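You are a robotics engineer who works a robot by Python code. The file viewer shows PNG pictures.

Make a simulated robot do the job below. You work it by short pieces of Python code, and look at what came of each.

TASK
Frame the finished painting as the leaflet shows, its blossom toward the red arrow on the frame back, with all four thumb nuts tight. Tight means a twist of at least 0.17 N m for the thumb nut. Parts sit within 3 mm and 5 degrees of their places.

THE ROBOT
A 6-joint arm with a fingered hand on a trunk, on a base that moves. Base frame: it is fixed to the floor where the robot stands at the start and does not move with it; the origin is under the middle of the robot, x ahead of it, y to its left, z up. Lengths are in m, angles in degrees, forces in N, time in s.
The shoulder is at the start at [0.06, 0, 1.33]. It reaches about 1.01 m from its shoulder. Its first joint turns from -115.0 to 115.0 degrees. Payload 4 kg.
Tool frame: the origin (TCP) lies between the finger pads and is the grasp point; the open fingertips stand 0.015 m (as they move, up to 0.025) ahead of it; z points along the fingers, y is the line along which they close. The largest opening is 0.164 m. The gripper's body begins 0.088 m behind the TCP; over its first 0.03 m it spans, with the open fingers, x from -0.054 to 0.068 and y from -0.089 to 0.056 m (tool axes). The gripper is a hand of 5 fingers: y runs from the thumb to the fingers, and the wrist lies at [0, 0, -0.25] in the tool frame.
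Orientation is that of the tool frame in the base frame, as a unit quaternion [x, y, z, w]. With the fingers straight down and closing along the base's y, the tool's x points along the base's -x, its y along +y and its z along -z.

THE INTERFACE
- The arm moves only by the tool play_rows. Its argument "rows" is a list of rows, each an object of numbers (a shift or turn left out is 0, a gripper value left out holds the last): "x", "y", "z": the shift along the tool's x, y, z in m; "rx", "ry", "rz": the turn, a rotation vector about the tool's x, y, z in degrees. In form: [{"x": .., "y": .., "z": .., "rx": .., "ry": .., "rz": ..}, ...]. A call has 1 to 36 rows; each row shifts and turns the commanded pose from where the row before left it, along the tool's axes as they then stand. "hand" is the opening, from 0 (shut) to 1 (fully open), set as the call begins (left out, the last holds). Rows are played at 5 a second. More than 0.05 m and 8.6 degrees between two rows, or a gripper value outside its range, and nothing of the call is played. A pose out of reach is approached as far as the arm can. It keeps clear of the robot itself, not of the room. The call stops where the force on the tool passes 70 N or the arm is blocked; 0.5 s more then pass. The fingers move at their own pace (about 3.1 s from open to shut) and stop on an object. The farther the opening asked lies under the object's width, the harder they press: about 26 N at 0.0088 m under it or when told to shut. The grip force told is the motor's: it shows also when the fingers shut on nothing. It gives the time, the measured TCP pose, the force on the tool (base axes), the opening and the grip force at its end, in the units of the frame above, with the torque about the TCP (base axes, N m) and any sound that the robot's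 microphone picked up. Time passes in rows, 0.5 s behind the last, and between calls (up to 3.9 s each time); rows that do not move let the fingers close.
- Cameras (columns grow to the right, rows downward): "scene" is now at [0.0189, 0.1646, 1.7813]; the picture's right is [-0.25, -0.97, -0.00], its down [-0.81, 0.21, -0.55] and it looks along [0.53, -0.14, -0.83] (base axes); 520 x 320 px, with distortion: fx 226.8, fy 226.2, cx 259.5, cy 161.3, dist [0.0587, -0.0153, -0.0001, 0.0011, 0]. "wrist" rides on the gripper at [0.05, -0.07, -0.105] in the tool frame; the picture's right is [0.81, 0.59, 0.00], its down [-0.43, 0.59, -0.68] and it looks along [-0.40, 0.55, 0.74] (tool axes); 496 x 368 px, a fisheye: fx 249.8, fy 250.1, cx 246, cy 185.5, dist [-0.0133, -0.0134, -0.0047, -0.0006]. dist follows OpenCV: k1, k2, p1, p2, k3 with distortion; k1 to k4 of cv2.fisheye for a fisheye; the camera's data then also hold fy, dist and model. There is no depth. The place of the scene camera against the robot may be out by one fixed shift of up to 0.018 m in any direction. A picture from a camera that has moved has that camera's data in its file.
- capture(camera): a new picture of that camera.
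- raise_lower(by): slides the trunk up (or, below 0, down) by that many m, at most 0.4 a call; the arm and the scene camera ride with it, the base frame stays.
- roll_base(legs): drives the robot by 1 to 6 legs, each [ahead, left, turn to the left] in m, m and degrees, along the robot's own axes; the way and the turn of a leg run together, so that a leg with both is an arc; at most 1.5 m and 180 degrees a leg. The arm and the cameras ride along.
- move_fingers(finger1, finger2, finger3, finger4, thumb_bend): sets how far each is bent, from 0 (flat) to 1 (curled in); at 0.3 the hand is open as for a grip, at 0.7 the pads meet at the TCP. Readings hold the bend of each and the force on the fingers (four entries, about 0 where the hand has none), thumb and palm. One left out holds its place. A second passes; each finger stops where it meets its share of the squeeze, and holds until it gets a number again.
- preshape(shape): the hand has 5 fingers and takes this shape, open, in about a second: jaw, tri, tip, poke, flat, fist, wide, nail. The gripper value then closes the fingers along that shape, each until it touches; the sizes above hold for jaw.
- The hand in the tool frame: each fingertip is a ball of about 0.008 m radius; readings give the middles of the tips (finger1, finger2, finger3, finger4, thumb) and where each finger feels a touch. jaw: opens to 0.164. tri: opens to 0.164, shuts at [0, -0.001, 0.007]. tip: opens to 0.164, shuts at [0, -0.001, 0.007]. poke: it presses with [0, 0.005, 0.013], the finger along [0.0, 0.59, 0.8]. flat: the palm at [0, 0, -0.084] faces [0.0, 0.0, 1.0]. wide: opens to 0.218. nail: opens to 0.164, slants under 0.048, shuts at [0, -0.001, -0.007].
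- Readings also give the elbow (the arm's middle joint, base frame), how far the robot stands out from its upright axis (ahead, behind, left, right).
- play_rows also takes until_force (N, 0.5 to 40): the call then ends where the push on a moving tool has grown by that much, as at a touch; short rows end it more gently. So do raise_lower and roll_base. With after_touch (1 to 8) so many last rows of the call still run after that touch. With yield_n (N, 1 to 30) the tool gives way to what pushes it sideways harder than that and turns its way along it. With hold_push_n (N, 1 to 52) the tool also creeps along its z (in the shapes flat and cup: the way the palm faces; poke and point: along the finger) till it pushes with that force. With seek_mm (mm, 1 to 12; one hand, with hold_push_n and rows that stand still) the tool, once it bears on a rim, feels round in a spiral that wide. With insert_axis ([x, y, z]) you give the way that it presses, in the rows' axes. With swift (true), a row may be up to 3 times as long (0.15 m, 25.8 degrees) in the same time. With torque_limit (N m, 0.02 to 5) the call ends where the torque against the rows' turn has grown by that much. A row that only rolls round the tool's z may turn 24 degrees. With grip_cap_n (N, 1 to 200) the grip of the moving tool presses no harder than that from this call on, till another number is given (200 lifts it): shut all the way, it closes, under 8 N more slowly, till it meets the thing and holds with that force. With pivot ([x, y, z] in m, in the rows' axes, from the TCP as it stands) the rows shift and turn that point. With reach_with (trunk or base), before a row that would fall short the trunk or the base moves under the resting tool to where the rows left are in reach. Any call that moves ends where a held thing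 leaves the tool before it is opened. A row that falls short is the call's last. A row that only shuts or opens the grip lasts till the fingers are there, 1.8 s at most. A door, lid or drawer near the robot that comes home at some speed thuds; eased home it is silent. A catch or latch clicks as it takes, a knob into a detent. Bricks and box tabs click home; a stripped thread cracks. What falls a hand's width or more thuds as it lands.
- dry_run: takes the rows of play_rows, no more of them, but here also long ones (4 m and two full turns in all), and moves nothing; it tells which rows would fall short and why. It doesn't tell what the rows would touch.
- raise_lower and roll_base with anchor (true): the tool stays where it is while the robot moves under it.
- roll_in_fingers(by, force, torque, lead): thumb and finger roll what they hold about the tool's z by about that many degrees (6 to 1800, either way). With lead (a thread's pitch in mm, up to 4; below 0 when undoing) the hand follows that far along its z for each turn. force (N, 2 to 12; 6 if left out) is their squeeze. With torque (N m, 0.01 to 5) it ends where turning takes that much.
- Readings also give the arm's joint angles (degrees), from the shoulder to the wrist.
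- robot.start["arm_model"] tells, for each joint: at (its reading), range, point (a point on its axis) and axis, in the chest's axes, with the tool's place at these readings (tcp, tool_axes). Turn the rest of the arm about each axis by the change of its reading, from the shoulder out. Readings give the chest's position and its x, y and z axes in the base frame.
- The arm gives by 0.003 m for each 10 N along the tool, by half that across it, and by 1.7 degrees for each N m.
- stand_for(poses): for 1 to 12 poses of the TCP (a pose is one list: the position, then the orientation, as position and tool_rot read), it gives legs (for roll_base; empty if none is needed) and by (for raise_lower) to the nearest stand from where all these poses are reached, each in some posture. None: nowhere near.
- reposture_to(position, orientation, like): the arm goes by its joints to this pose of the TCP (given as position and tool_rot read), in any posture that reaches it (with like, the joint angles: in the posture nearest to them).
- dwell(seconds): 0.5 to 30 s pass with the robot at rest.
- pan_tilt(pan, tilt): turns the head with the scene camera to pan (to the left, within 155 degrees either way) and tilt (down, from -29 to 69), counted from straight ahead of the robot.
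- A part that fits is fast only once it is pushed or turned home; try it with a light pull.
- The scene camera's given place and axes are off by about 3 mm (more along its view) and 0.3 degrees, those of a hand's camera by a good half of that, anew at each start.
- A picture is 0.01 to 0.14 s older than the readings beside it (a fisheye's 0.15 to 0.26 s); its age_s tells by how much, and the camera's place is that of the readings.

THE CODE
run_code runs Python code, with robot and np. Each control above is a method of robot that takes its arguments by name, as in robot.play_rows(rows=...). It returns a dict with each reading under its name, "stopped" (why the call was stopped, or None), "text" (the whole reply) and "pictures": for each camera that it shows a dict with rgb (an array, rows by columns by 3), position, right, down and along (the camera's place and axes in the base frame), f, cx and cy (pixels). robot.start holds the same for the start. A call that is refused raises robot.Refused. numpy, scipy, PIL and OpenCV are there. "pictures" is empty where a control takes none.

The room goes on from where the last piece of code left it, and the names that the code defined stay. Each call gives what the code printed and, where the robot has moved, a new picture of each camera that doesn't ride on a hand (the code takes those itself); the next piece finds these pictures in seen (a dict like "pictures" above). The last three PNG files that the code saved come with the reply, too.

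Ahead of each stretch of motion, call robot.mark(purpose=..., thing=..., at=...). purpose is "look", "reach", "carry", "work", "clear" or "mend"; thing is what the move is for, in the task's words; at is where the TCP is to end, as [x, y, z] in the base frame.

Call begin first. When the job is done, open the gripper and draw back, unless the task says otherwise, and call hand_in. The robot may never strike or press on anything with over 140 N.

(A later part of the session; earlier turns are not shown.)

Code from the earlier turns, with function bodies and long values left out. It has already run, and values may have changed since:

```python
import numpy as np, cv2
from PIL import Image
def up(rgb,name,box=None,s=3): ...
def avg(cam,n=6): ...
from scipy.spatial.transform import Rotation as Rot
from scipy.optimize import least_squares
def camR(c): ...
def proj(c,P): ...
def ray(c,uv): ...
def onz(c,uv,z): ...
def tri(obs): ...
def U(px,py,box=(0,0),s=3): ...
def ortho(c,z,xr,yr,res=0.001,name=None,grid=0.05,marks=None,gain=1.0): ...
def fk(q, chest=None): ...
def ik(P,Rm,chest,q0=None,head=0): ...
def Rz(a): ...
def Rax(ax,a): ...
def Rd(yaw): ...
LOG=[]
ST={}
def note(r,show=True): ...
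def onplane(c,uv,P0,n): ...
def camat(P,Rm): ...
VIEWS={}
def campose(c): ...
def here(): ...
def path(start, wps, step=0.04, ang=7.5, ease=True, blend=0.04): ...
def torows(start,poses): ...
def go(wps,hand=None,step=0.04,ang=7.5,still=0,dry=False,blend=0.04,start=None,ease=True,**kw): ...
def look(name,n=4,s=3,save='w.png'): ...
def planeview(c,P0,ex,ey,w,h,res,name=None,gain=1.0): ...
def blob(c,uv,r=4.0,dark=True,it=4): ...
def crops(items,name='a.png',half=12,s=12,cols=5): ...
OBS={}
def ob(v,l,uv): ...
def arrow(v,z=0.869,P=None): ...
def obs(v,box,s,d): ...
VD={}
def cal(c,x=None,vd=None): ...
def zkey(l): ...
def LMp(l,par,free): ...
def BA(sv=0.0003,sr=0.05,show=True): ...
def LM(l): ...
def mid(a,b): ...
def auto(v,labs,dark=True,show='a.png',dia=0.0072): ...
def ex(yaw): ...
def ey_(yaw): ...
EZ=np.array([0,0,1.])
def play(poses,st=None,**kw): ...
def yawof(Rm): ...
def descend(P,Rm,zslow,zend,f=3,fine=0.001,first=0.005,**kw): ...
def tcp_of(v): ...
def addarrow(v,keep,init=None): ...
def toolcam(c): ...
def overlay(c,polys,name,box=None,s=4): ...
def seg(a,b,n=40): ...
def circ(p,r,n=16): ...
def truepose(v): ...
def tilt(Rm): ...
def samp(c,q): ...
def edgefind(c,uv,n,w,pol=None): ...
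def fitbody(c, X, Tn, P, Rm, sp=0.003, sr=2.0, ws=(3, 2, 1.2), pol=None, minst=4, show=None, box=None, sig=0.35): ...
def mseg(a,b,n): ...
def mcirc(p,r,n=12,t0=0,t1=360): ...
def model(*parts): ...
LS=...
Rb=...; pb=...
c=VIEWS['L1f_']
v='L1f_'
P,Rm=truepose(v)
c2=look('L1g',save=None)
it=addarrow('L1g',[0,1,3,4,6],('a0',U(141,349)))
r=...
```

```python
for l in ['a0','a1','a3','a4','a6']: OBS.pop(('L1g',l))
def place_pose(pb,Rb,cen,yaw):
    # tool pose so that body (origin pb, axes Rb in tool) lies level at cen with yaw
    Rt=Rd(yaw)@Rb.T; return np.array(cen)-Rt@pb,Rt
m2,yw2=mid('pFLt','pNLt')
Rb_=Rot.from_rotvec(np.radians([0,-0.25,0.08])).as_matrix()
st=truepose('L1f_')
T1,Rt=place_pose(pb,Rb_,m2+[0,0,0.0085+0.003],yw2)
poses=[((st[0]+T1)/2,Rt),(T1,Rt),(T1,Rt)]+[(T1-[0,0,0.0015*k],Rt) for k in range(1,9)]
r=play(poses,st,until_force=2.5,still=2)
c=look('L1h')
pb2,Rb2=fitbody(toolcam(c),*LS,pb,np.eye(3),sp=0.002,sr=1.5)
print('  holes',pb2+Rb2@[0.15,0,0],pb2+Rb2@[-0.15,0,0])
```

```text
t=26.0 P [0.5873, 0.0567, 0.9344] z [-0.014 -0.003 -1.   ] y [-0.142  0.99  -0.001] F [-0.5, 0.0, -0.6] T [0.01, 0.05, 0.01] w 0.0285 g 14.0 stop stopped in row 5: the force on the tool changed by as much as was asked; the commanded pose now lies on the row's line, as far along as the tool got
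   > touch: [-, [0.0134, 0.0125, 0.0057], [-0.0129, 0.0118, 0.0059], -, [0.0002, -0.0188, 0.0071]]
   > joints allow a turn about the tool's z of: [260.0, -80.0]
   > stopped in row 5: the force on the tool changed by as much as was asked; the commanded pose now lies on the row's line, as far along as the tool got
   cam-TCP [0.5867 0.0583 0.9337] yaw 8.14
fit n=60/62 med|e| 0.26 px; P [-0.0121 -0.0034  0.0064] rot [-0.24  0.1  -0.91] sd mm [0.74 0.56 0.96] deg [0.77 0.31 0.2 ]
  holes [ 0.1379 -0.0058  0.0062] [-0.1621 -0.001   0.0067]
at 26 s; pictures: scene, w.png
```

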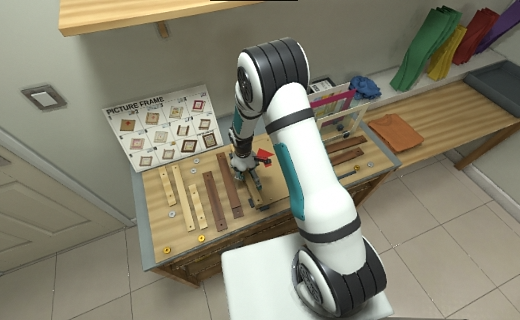

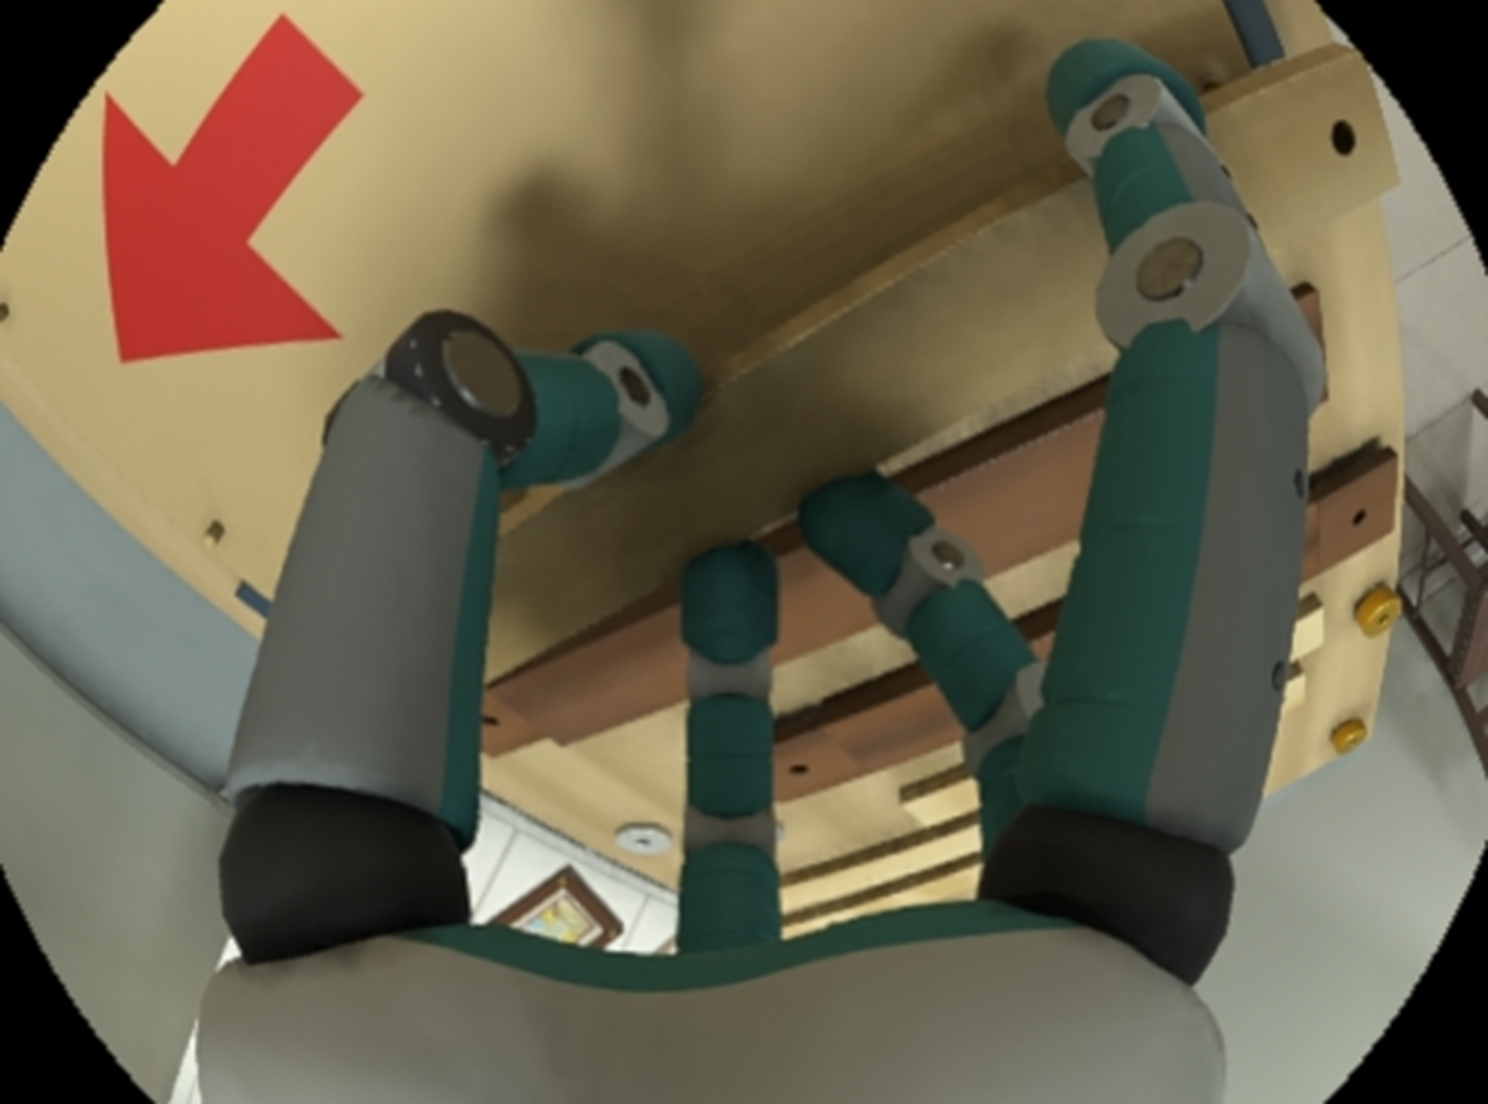

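```python
def locate(v,extra=(),sp=0.002,sr=0.3,arrow_keep=(0,1,3,4,6),init=None):
    if arrow_keep: it=addarrow(v,list(arrow_keep),init)
    c=VIEWS[v]
    def solve():
        ls=[l for vv,l in OBS if vv==v]
        def f(x): return np.r_[((proj(cal(c,None,x),[LM(l) for l in ls])-np.array([OBS[(v,l)] for l in ls]))/0.25).ravel(),x[:3]/sp,x[3:]/np.radians(sr)]
        s=least_squares(f,np.zeros(6),loss='soft_l1',x_scale=[1e-3]*3+[1e-2]*3); VD[v]=s.x; return s,ls
    if arrow_keep: s,ls=solve()
    for l in extra:
        uv=proj(cal(c,None,VD.get(v)),LM(l))[0]; r=max(3.0,0.85*0.0072*c['f']/np.linalg.norm(LM(l)-c['position'])); ob(v,l,blob(c,uv,r))
    s,ls=solve(); sd=np.sqrt(np.diag(np.linalg.inv(s.jac.T@s.jac)))
    P,Rm=truepose(v)
    print(v,'res',{l:round(float(np.linalg.norm(s.fun[2*i:2*i+2]))*.25,2) for i,l in enumerate(ls)},'vd',(s.x[:3]*1e3).round(1),np.degrees(s.x[3:]).round(2),'sd',(sd[:3]*1e3).round(2))
    print('  pose',P.round(4),'yaw %.2f'%yawof(Rm),'tilt',tilt(Rm)); return P,Rm
P,Rm=locate('L1h',['RSLf','RSLn','w1'],init=('a0',U(121,362)))
for h,l in [([0.15,0,0.0085],'pNLt'),([-0.15,0,0.0085],'pFLt')]:
    print(l,(P+Rm@(pb2+Rb2@h)-LM(l))*1e3)
print(ST['fingertips'],ST['finger forces'],ST['joint angles'])
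im=[ortho(toolcam(VIEWS[v]),0.0062,(-0.09,0.17),(-0.03,0.03),0.0002,None,0.01) for v in ['L1d','L1e','L1f_','L1h']]
Image.fromarray(np.hstack(im)).save('a.png')
```

```text
L1h res {'a0': 0.18, 'a1': 0.09, 'a3': 0.12, 'a4': 0.1, 'a6': 0.1, 'RSLf': 0.19, 'RSLn': 0.05, 'w1': 0.17} vd [-0.9 -0.9 -0.6] [ 0.   -0.04  0.03] sd [0.31 0.36 0.28]
  pose [0.5858 0.0575 0.9332] yaw 8.17 tilt [-0.15  0.67]
pNLt [-1.3112 -2.2845  2.2322]
pFLt [-2.0177  2.0262 -1.8588]
[[0.0876, -0.0294, 0.005], [0.0126, 0.0172, 0.0064], [-0.0131, 0.0173, 0.0057], [-0.0881, -0.0289, 0.0051], [0.001, -0.0225, 0.0072]] [0.1, 9.6, 8.2, 0.0, 17.7, 0.0] [-10.7, 47.1, 0.0, 109.6, 0.0, 23.8, -87.5]
at 26 s; pictures: a.png
```

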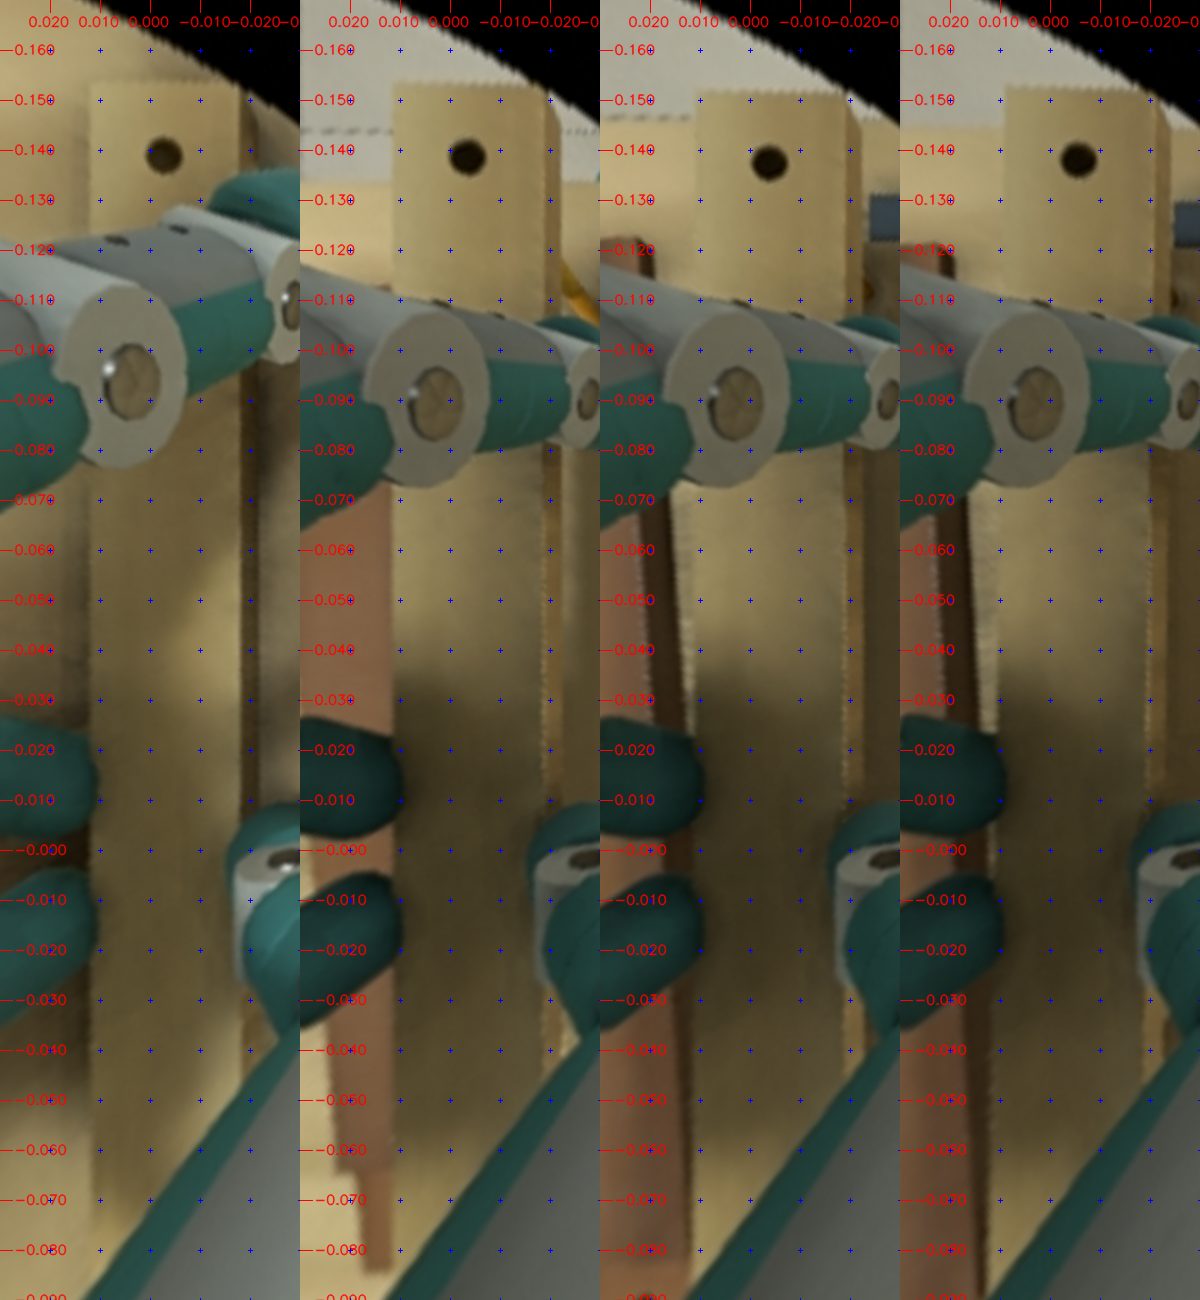

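```python
def postlines(c,l,r=0.0025,h=None):
    b=LM(l+'b'); t=LM(l+'t'); d=b-c['position']; n=np.cross(d,EZ); n/=np.linalg.norm(n)
    return [(seg(b+r*n,t+r*n,14),(0,255,255)),(seg(b-r*n,t-r*n,14),(0,255,255)),(circ(b,r,12),(0,255,0)),(circ(t,r,12),(255,0,255))]
def panel(items,name,half=20,s=10,cols=3,gain=1.0):
    T=[]
    for lab,c,cen,polys in items:
        uv0=proj(c,cen)[0]; n=half*s; a=np.arange(-n,n)/s; A,B=np.meshgrid(a,a)
        p=cv2.remap(c['rgb'],(uv0[0]+A).astype(np.float32),(uv0[1]+B).astype(np.float32),cv2.INTER_CUBIC)
        p=np.ascontiguousarray(np.clip(p*gain,0,255).astype(np.uint8))
        for pl,col in polys:
            for q in (proj(c,pl)-uv0)*s+n: cv2.circle(p,(int(round(q[0])),int(round(q[1]))),1,col,-1)
        cv2.putText(p,lab,(3,14),0,0.5,(255,255,255),1,cv2.LINE_AA); T.append(p)
    while len(T)%cols: T.append(T[0]*0)
    Image.fromarray(np.vstack([np.hstack(T[i:i+cols]) for i in range(0,len(T),cols)])).save(name)
def cv_(v): return cal(VIEWS[v],None,VD.get(v))
it=[]
for v,l in [('L1e','pNL'),('L1f_','pNL'),('L1h','pNL'),('f0','pNL'),('f0','pFL'),('f0','pNR'),('leaf','pFL'),('W0','pNL'),('W1','pNR')]:
    it.append((v+' '+l,cv_(v),(LM(l+'b')+LM(l+'t'))/2,postlines(cv_(v),l)))
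panel(it,'a.png',half=22,s=11,gain=1.3)
```

```text
at 26 s; pictures: a.png
```

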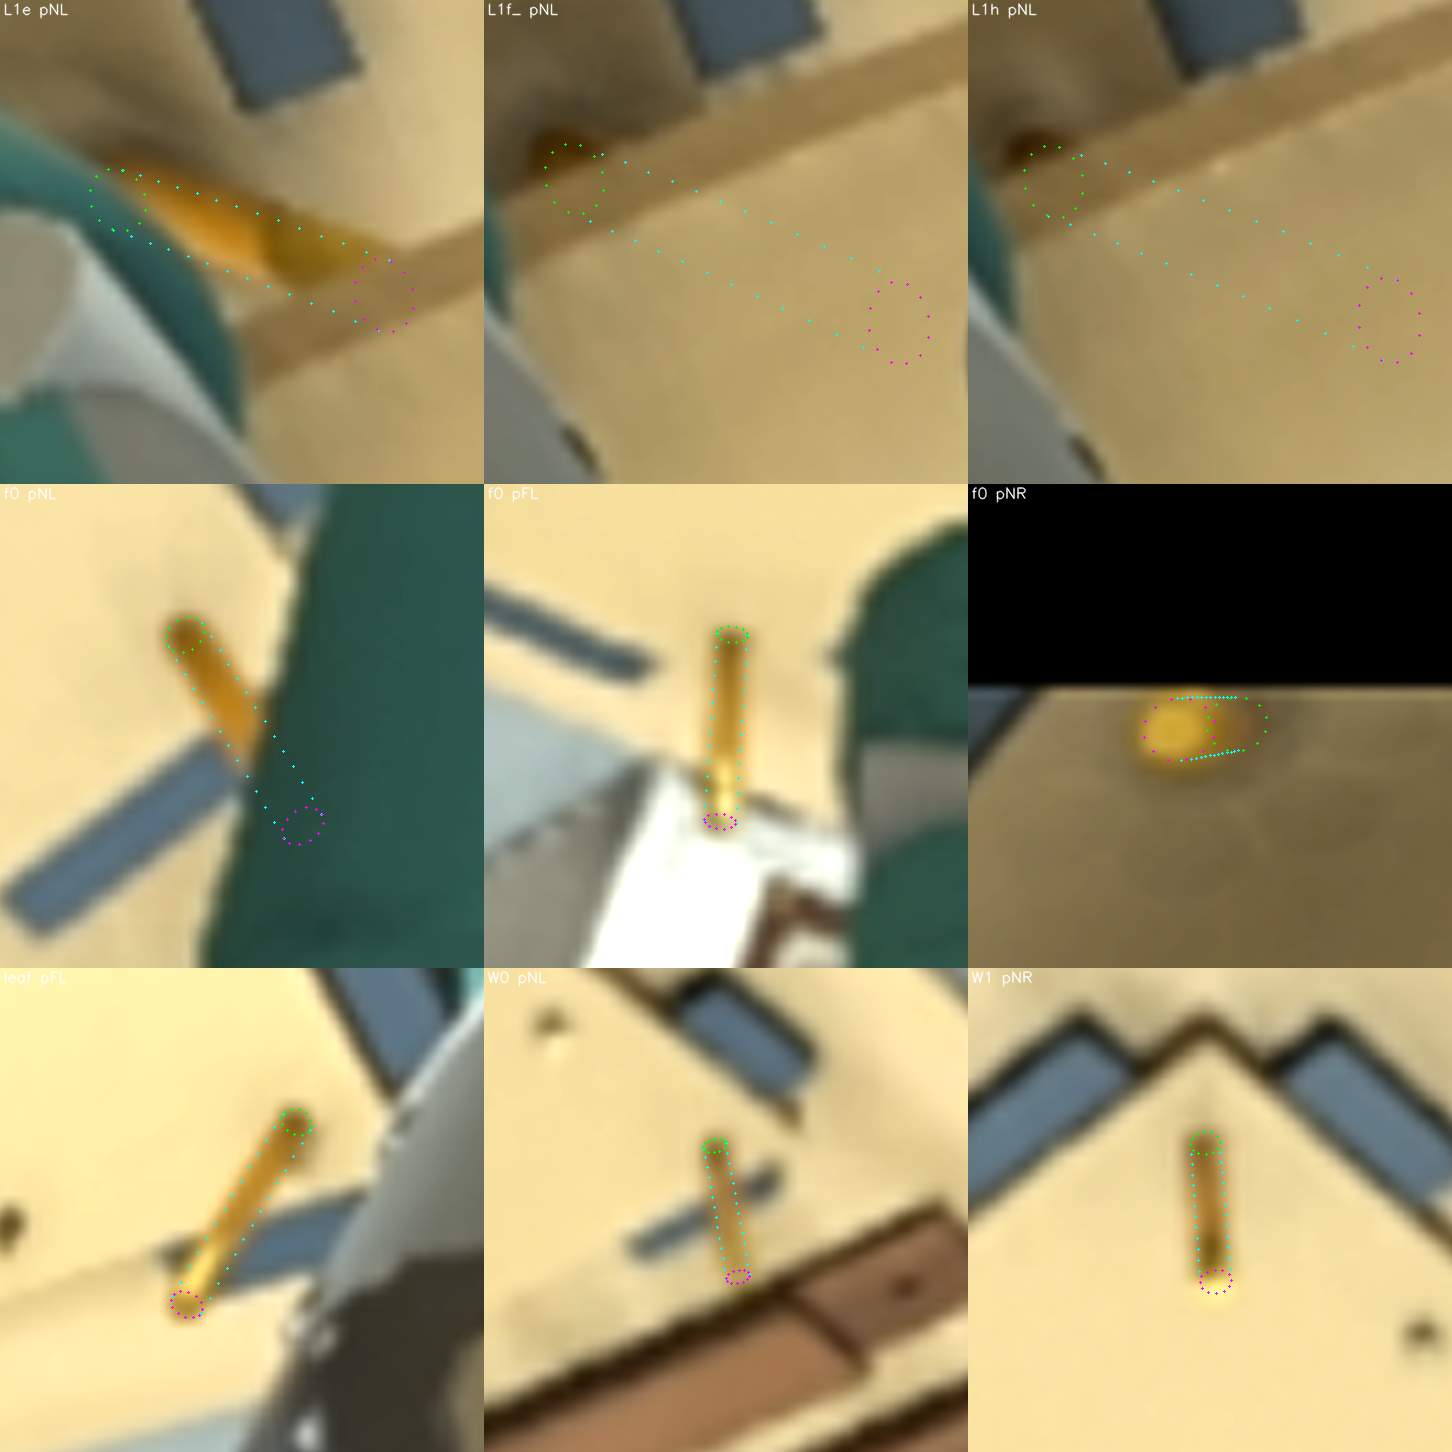

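```python
st=truepose('L1h')
P,Rm=st
R1=Rax([-.14,1,0],-0.5)@Rz(-0.72)@Rm
P1=P+[0.0014,0.0001,-0.0003]
poses=[((P+P1)/2,Rax([-.14,1,0],-0.25)@Rz(-0.36)@Rm),(P1,R1),(P1,R1)]+[(P1-[0,0,0.001*k],R1) for k in range(1,8)]
r=play(poses,st,until_force=3.5,still=2)
c=look('L1i')
pb2,Rb2=fitbody(toolcam(c),*LS,pb,np.eye(3),sp=0.002,sr=1.5)
print('  holes',pb2+Rb2@[0.15,0,0],pb2+Rb2@[-0.15,0,0])
P,Rm=locate('L1i',['RSLf','RSLn','w1'])
for h,l in [([0.15,0,0.0085],'pNLt'),([-0.15,0,0.0085],'pFLt')]:
    print(l,(P+Rm@(pb2+Rb2@h)-LM(l))*1e3)
print(ST['finger forces'],ST['joint angles'])
```

```text
t=28.6 P [0.5886, 0.0587, 0.9256] z [-0.     0.002 -1.   ] y [-0.134  0.991  0.002] F [-0.5, -0.3, -0.9] T [-0.02, -0.02, -0.01] w 0.0286 g 14.7 stop None
   > mean force: [0.08, -0.03, -0.06]
   > touch: [-, [0.0126, 0.0118, 0.0066], [-0.0127, 0.0116, 0.0053], -, [0.0001, -0.018, 0.0072]]
   > joints allow a turn about the tool's z of: [260.0, -80.0]
   cam-TCP [0.5875 0.0594 0.9271] yaw 7.68
fit n=59/62 med|e| 0.17 px; P [-0.0126 -0.0057  0.0031] rot [ 0.17 -1.4  -0.35] sd mm [0.81 0.7  1.24] deg [0.91 0.31 0.2 ]
  holes [ 0.1373 -0.0066  0.0068] [-0.1626 -0.0048 -0.0006]
L1i res {'a0': 0.09, 'a1': 0.12, 'a3': 0.17, 'a4': 0.06, 'a6': 0.06, 'RSLf': 0.21, 'RSLn': 0.11, 'w1': 0.3} vd [ 0.1 -1.1 -1.2] [-0.09  0.01  0.01] sd [0.29 0.34 0.28]
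  pose [0.5876 0.0582 0.9258] yaw 7.70 tilt [0.1  0.16]
pNLt [ 1.2665 -1.0727 -7.0459]
pFLt [ 1.3296 -2.1657 -0.4913]
[0.0, 9.1, 8.3, 0.0, 17.3, 0.0] [-10.6, 48.1, 0.0, 109.4, 0.5, 22.5, -87.6]
at 29 s; pictures: scene, w.png
```

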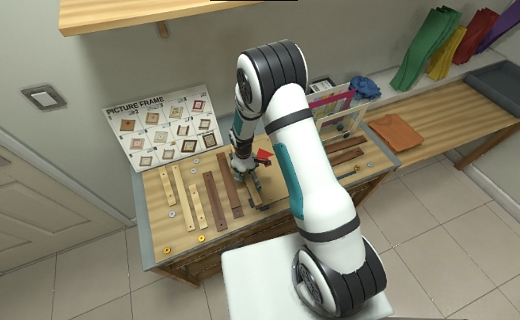

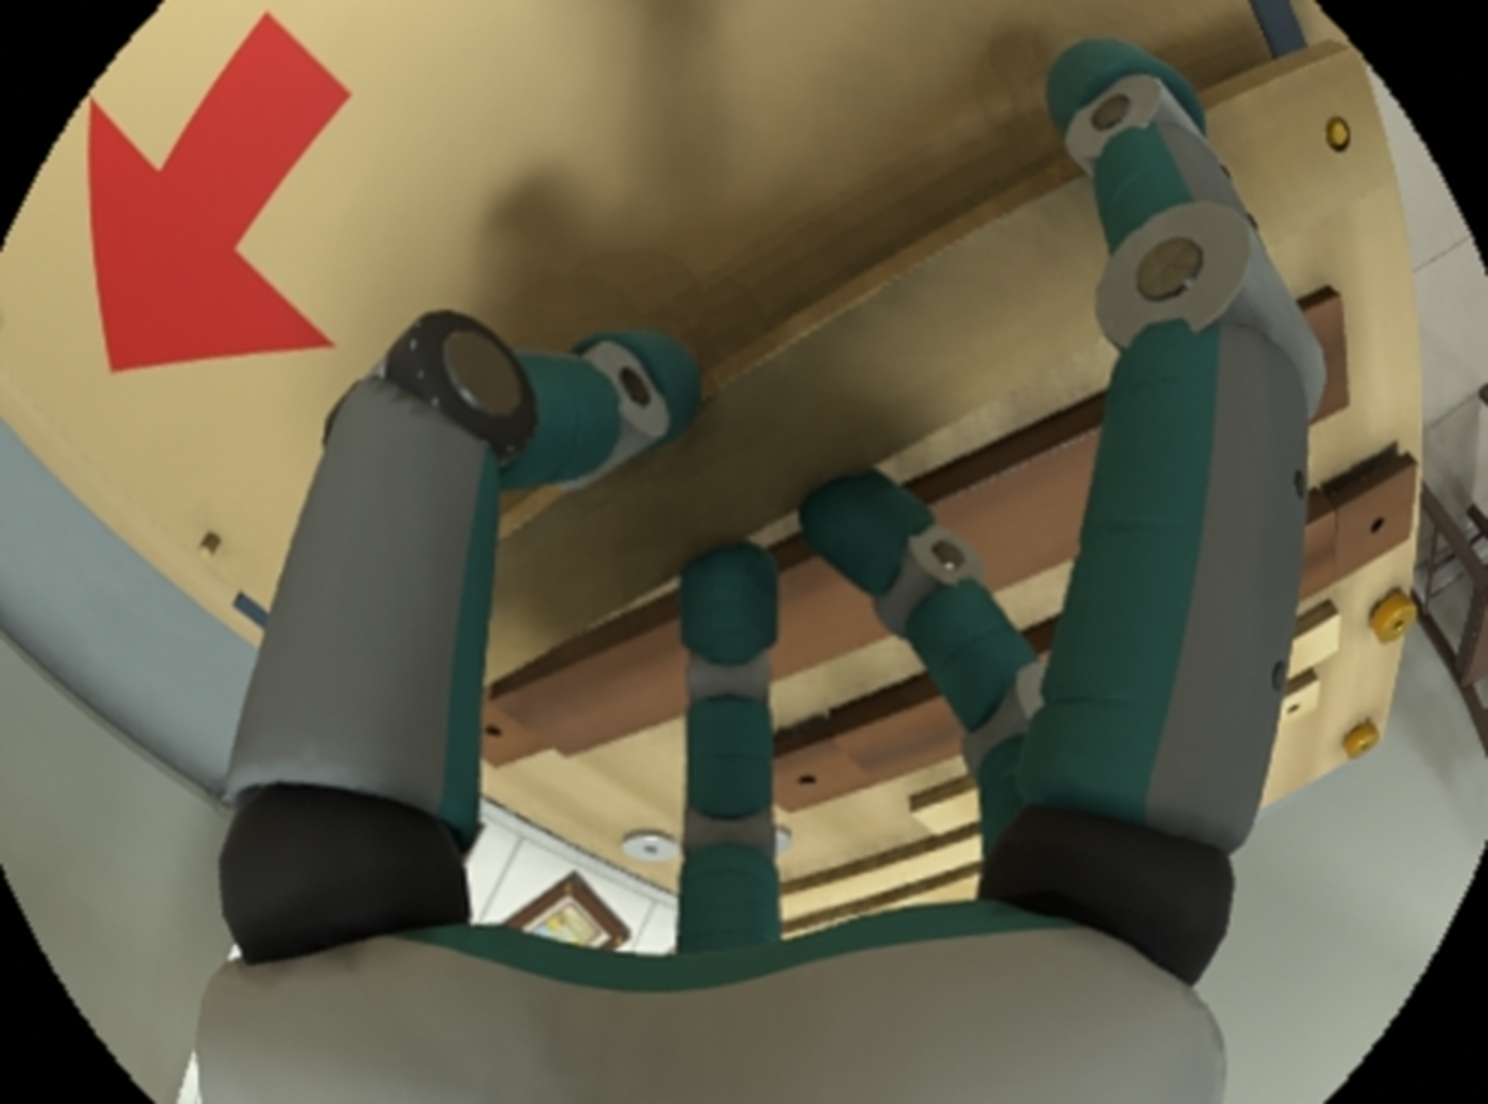

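```python
st=truepose('L1i'); P,Rm=st
poses=[(P-[0,0,0.002*k],Rm) for k in range(1,6)]
r=play(poses,st,until_force=3.5,still=2)
c=look('L1j')
pb2,Rb2=fitbody(toolcam(c),*LS,pb,np.eye(3),sp=0.002,sr=1.5)
print('  holes',pb2+Rb2@[0.15,0,0],pb2+Rb2@[-0.15,0,0])
im=[ortho(toolcam(VIEWS[v]),0.0062,(-0.09,0.17),(-0.03,0.03),0.0002,None,0.01) for v in ['L1f_','L1h','L1i','L1j']]
Image.fromarray(np.hstack(im)).save('a.png')
up(avg('scene')['rgb'],'b.png',(210,120,310,220),10)
```

```text
t=30.2 P [0.5878, 0.0563, 0.9159] z [-0.     0.002 -1.   ] y [-0.134  0.991  0.002] F [-0.2, -0.2, -0.1] T [-0.02, -0.01, 0.01] w 0.0289 g 14.6 stop None
   > mean force: [0.04, -0.01, -0.14]
   > touch: [-, [0.0128, 0.0116, 0.0061], [-0.014, 0.0118, 0.006], -, [-0.0003, -0.0177, 0.0069]]
   > joints allow a turn about the tool's z of: [260.0, -80.0]
   cam-TCP [0.5865 0.0596 0.9172] yaw 7.71
fit n=59/62 med|e| 0.14 px; P [-0.0119 -0.0052  0.0043] rot [-0.72 -0.88 -0.34] sd mm [0.71 0.55 0.95] deg [0.74 0.27 0.17]
  holes [ 0.1381 -0.0061  0.0066] [-0.1619 -0.0043  0.002 ]
at 30 s; pictures: scene, w.png, a.png, b.png
```

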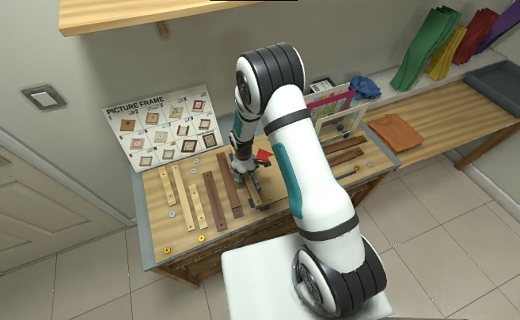

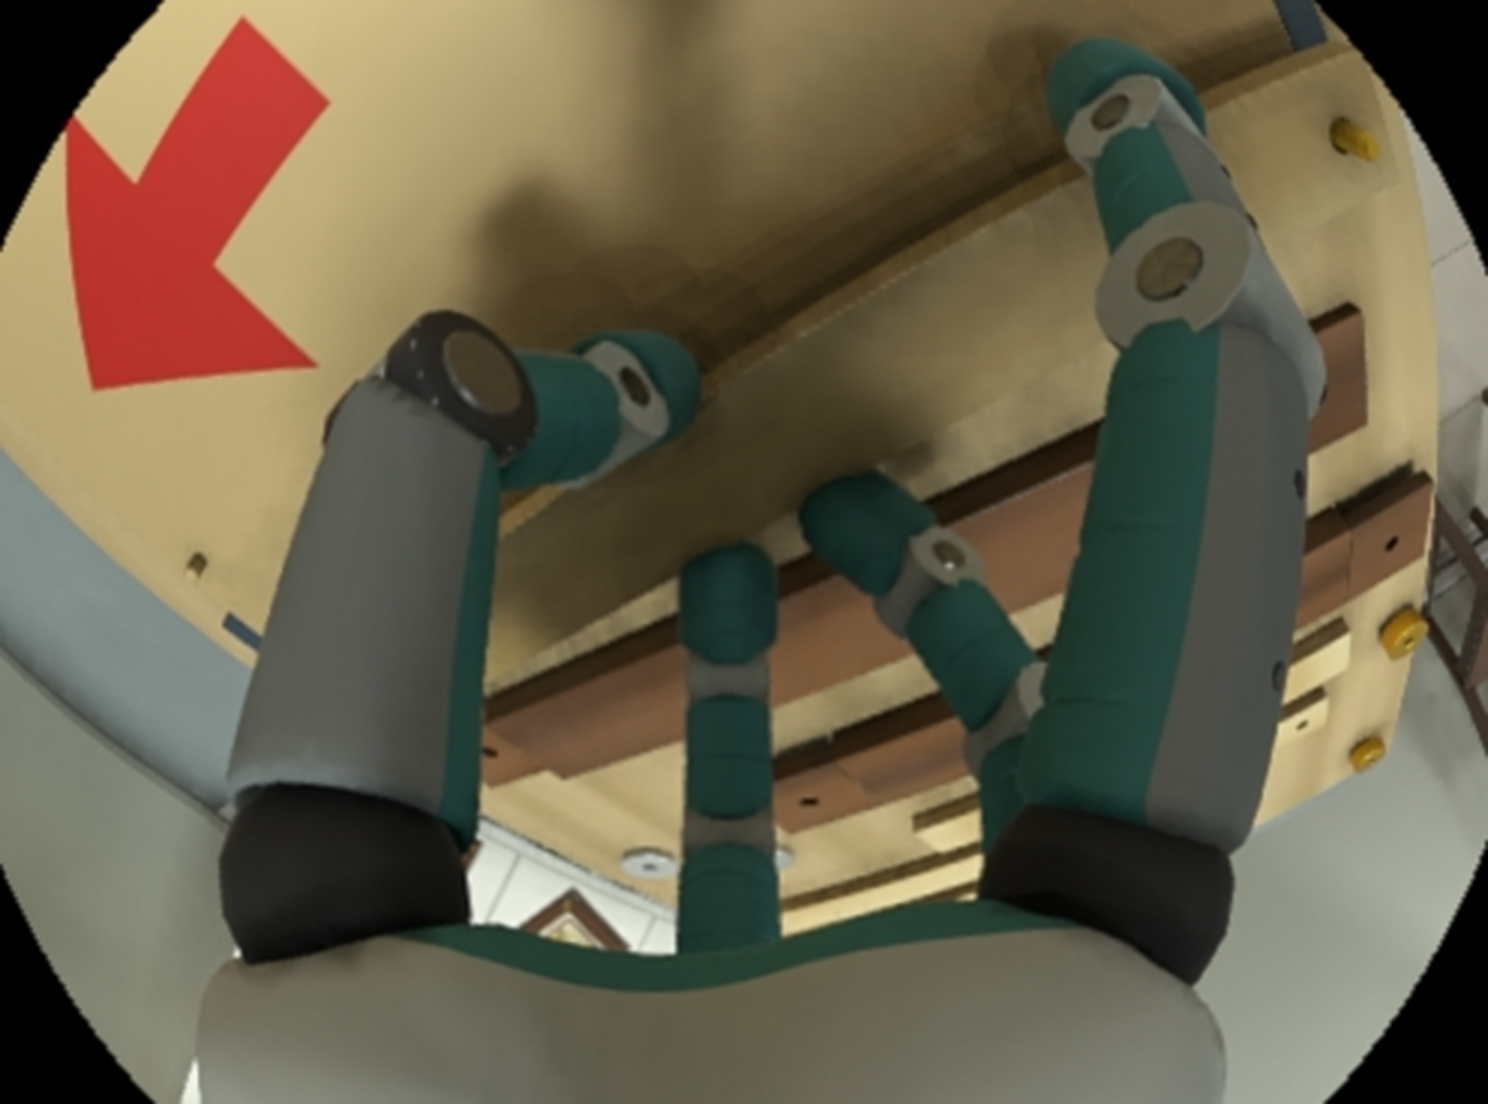

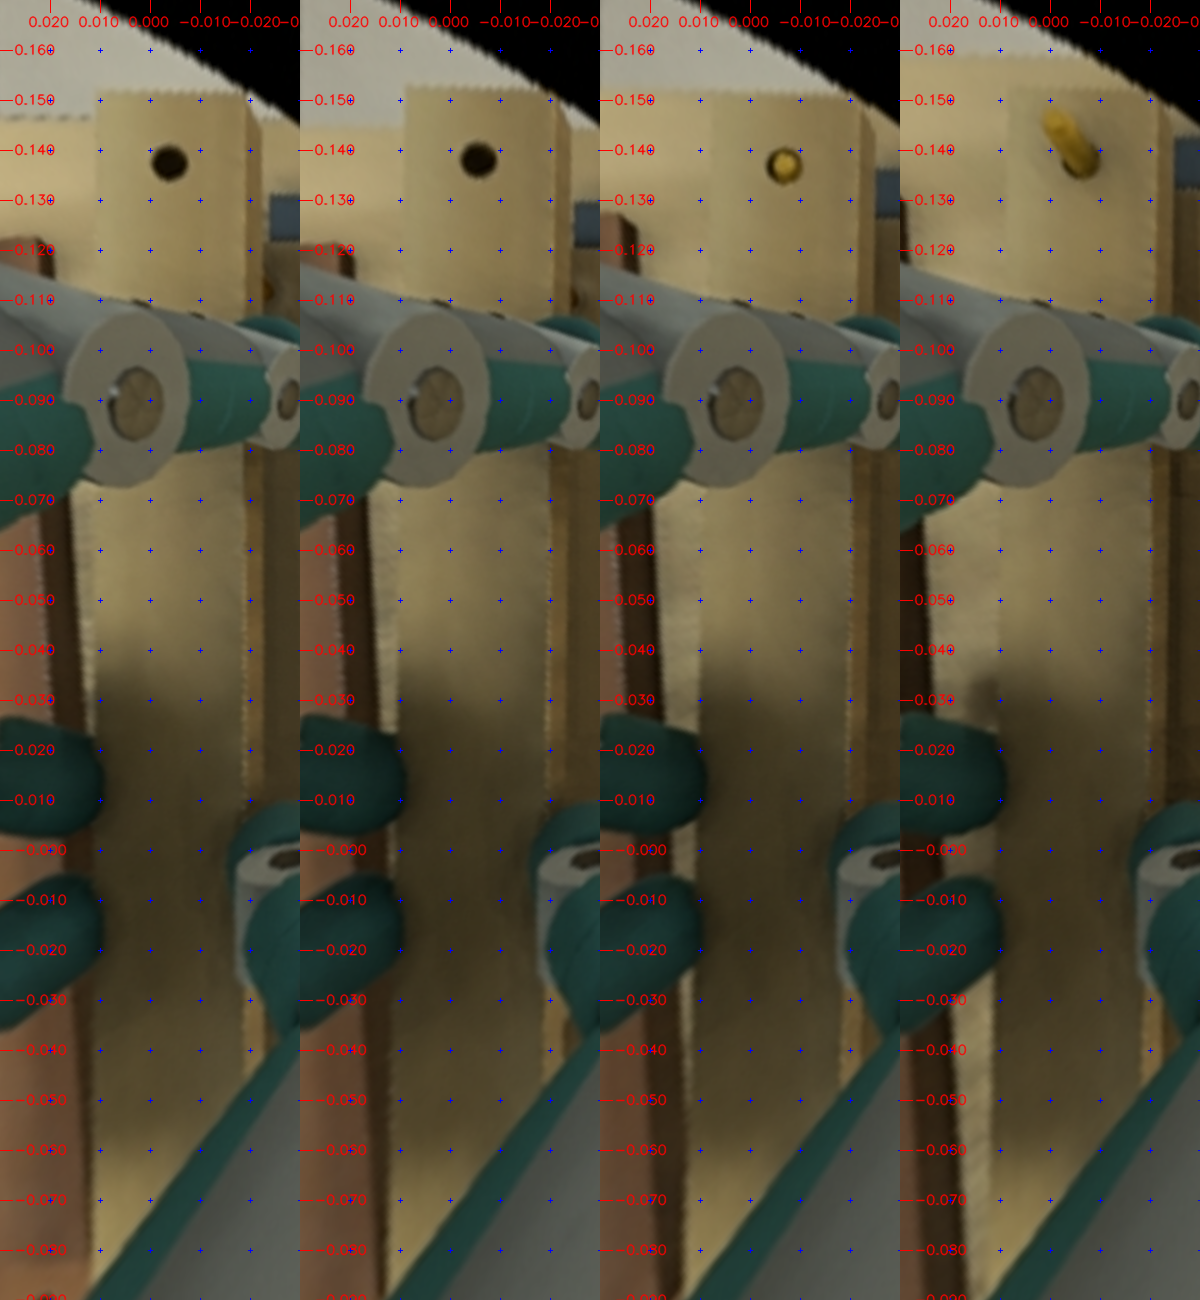

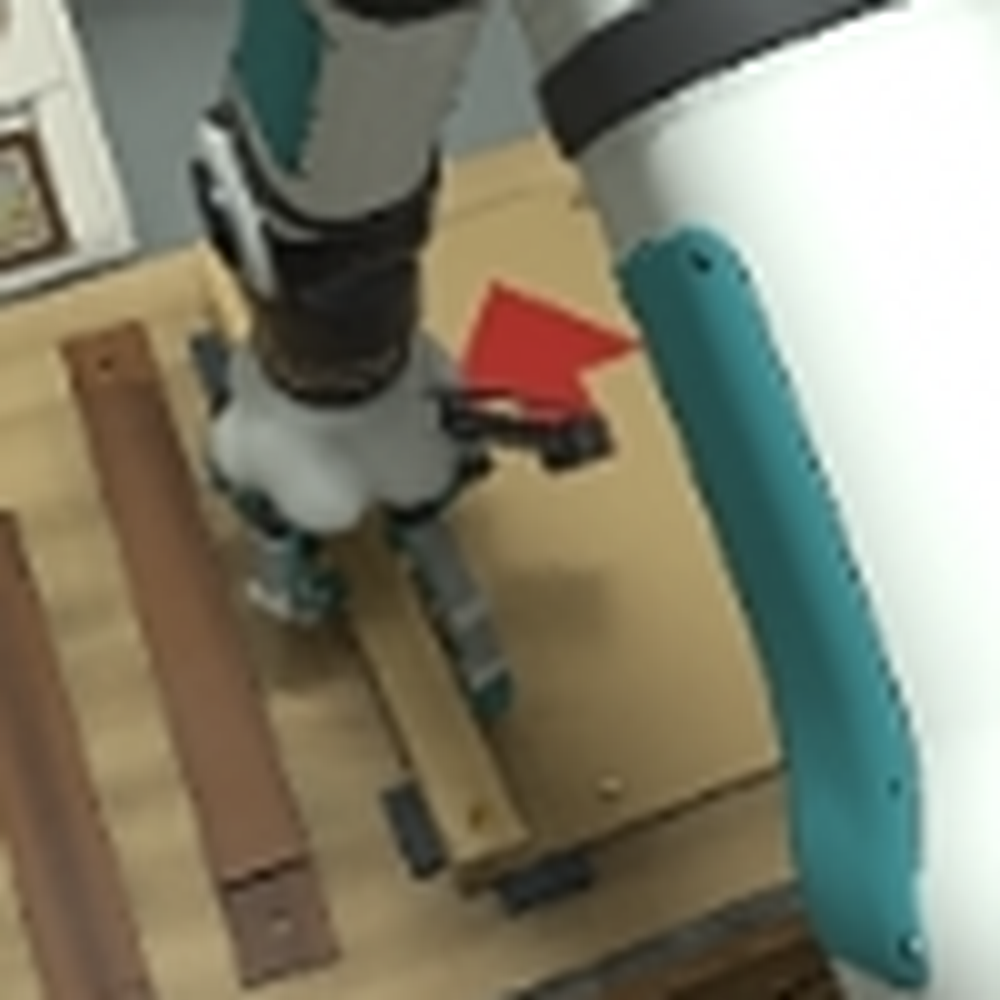

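```python
st=here(); P,Rm=st
poses=[(P-[0,0,0.004*k],Rm) for k in range(1,5)]+[(P-[0,0,0.016+0.001*k],Rm) for k in range(1,9)]
r=play(poses,st,until_force=3.0)
c=look('L1k',save='w.png')
```

```text
t=32.8 P [0.5881, 0.0576, 0.8972] z [-0.     0.002 -1.   ] y [-0.134  0.991  0.002] F [1.4, 0.3, -0.2] T [-0.03, -0.05, 0.01] w 0.029 g 14.4 stop stopped in row 11: the force on the tool changed by as much as was asked; the commanded pose now lies on the row's line, as far along as the tool got
   > touch: [-, [0.0121, 0.0118, 0.0067], [-0.0143, 0.0122, 0.0072], -, [-0.0003, -0.0177, 0.0073]]
   > joints allow a turn about the tool's z of: [260.0, -80.0]
   > stopped in row 11: the force on the tool changed by as much as was asked; the commanded pose now lies on the row's line, as far along as the tool got
   cam-TCP [0.5871 0.0583 0.8972] yaw 7.55
at 33 s; pictures: scene, w.png
```

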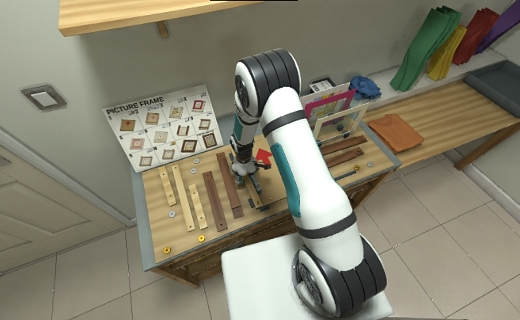

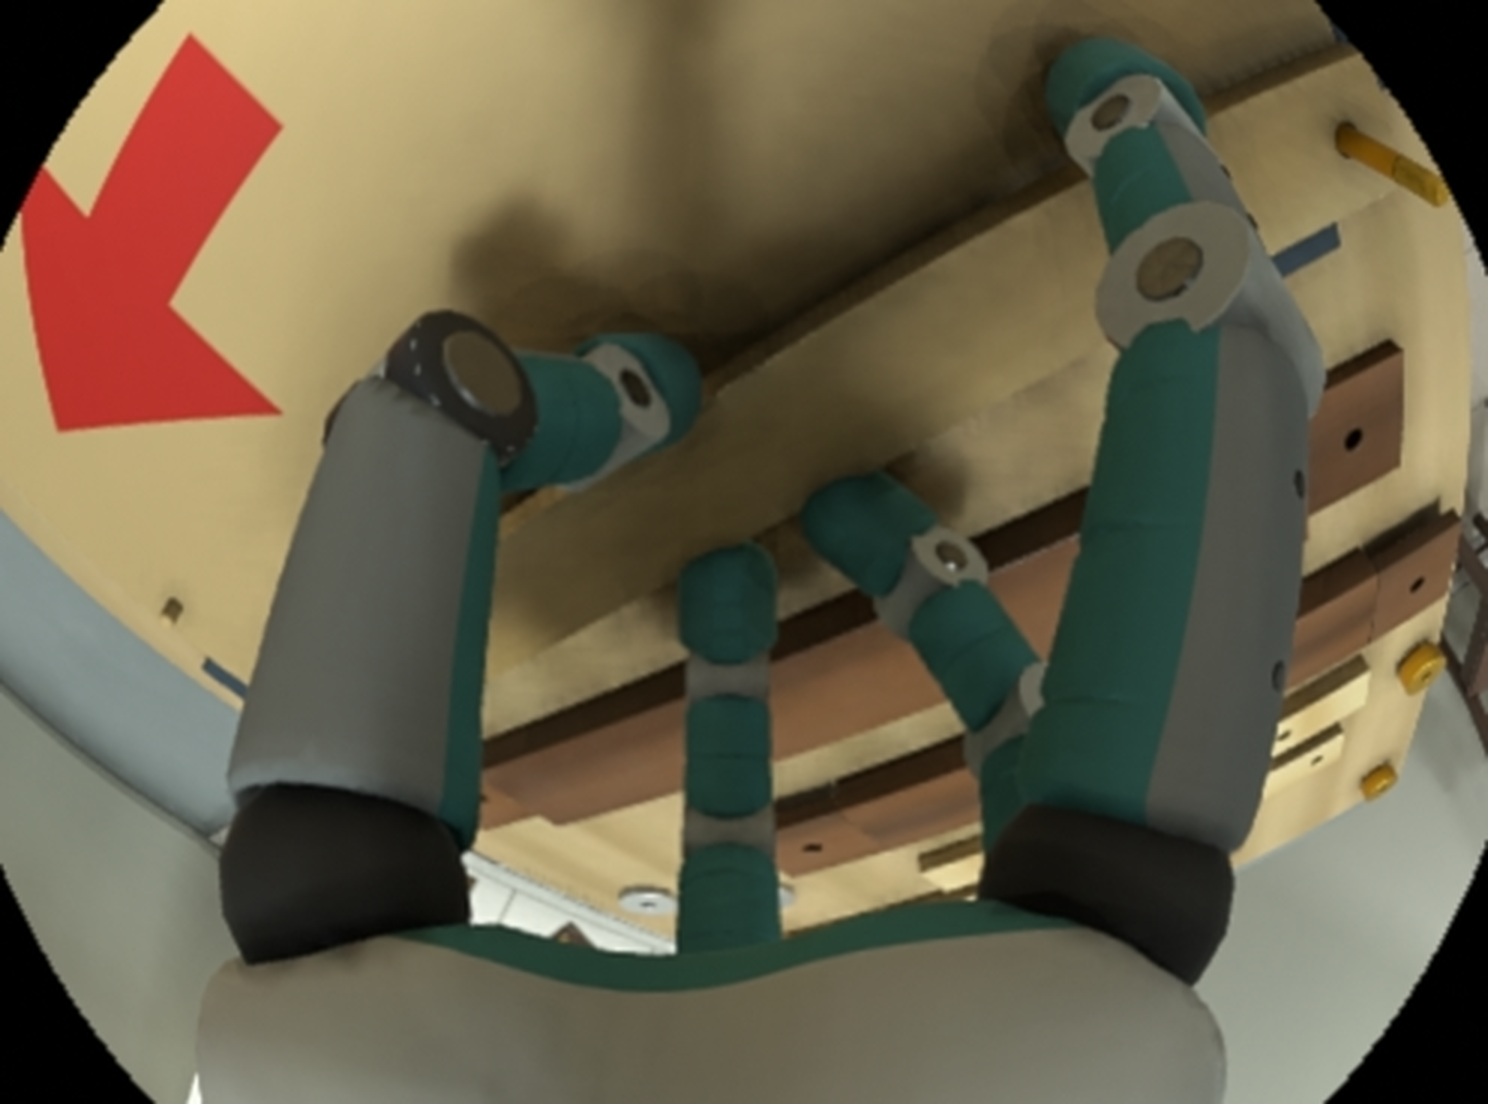

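```python
robot.mark(purpose='clear',thing='first long spacer strip',at=[0.587,0.058,0.95])
r=note(robot.play_rows(rows=[dict(z=0.0)]*2,hand=0.26))
P,Rm=here()
m,yw=mid('Saf','San'); print(m,yw)
G=m+0.0024*ey_(yw)+0.005*ex(yw)
robot.mark(purpose='reach',thing='first short spacer strip',at=[G[0],G[1],0.885])
go([(P+[0,0,0.06],Rm),((G[0],G[1]-0.03,0.955),Rd(yw)),((G[0],G[1],0.91),Rd(yw))],step=0.035,still=2)
c=look('Sa1')
up(avg('scene')['rgb'],'b.png',(210,120,310,220),10)
```

```text
t=34.3 P [0.588, 0.0575, 0.897] z [-0.     0.002 -1.   ] y [-0.134  0.991  0.002] F [-0.2, 0.1, 0.1] T [0.01, 0.0, 0.08] w 0.0436 g 0.1 stop None
   > mean force: [0.08, 0.06, 0.55]
   > joints allow a turn about the tool's z of: [260.0, -80.0]
[0.6443 0.4008 0.8796] 11.950628156034817
t=38.0 P [0.6486, 0.4033, 0.9092] z [ 0.001 -0.006 -1.   ] y [-0.209  0.978 -0.006] F [-0.3, 0.2, -0.2] T [-0.01, 0.0, -0.04] w 0.0435 g 0.0 stop None
   > mean force: [0.08, 0.01, -0.05]
   > joints allow a turn about the tool's z of: [230.0, -110.0]
   cam-TCP [0.6488 0.4035 0.9091] err mm [ 0.  -0.6 -0.9] deg [-0.18 -0.05 -0.11]
at 38 s; pictures: scene, w.png, b.png
```

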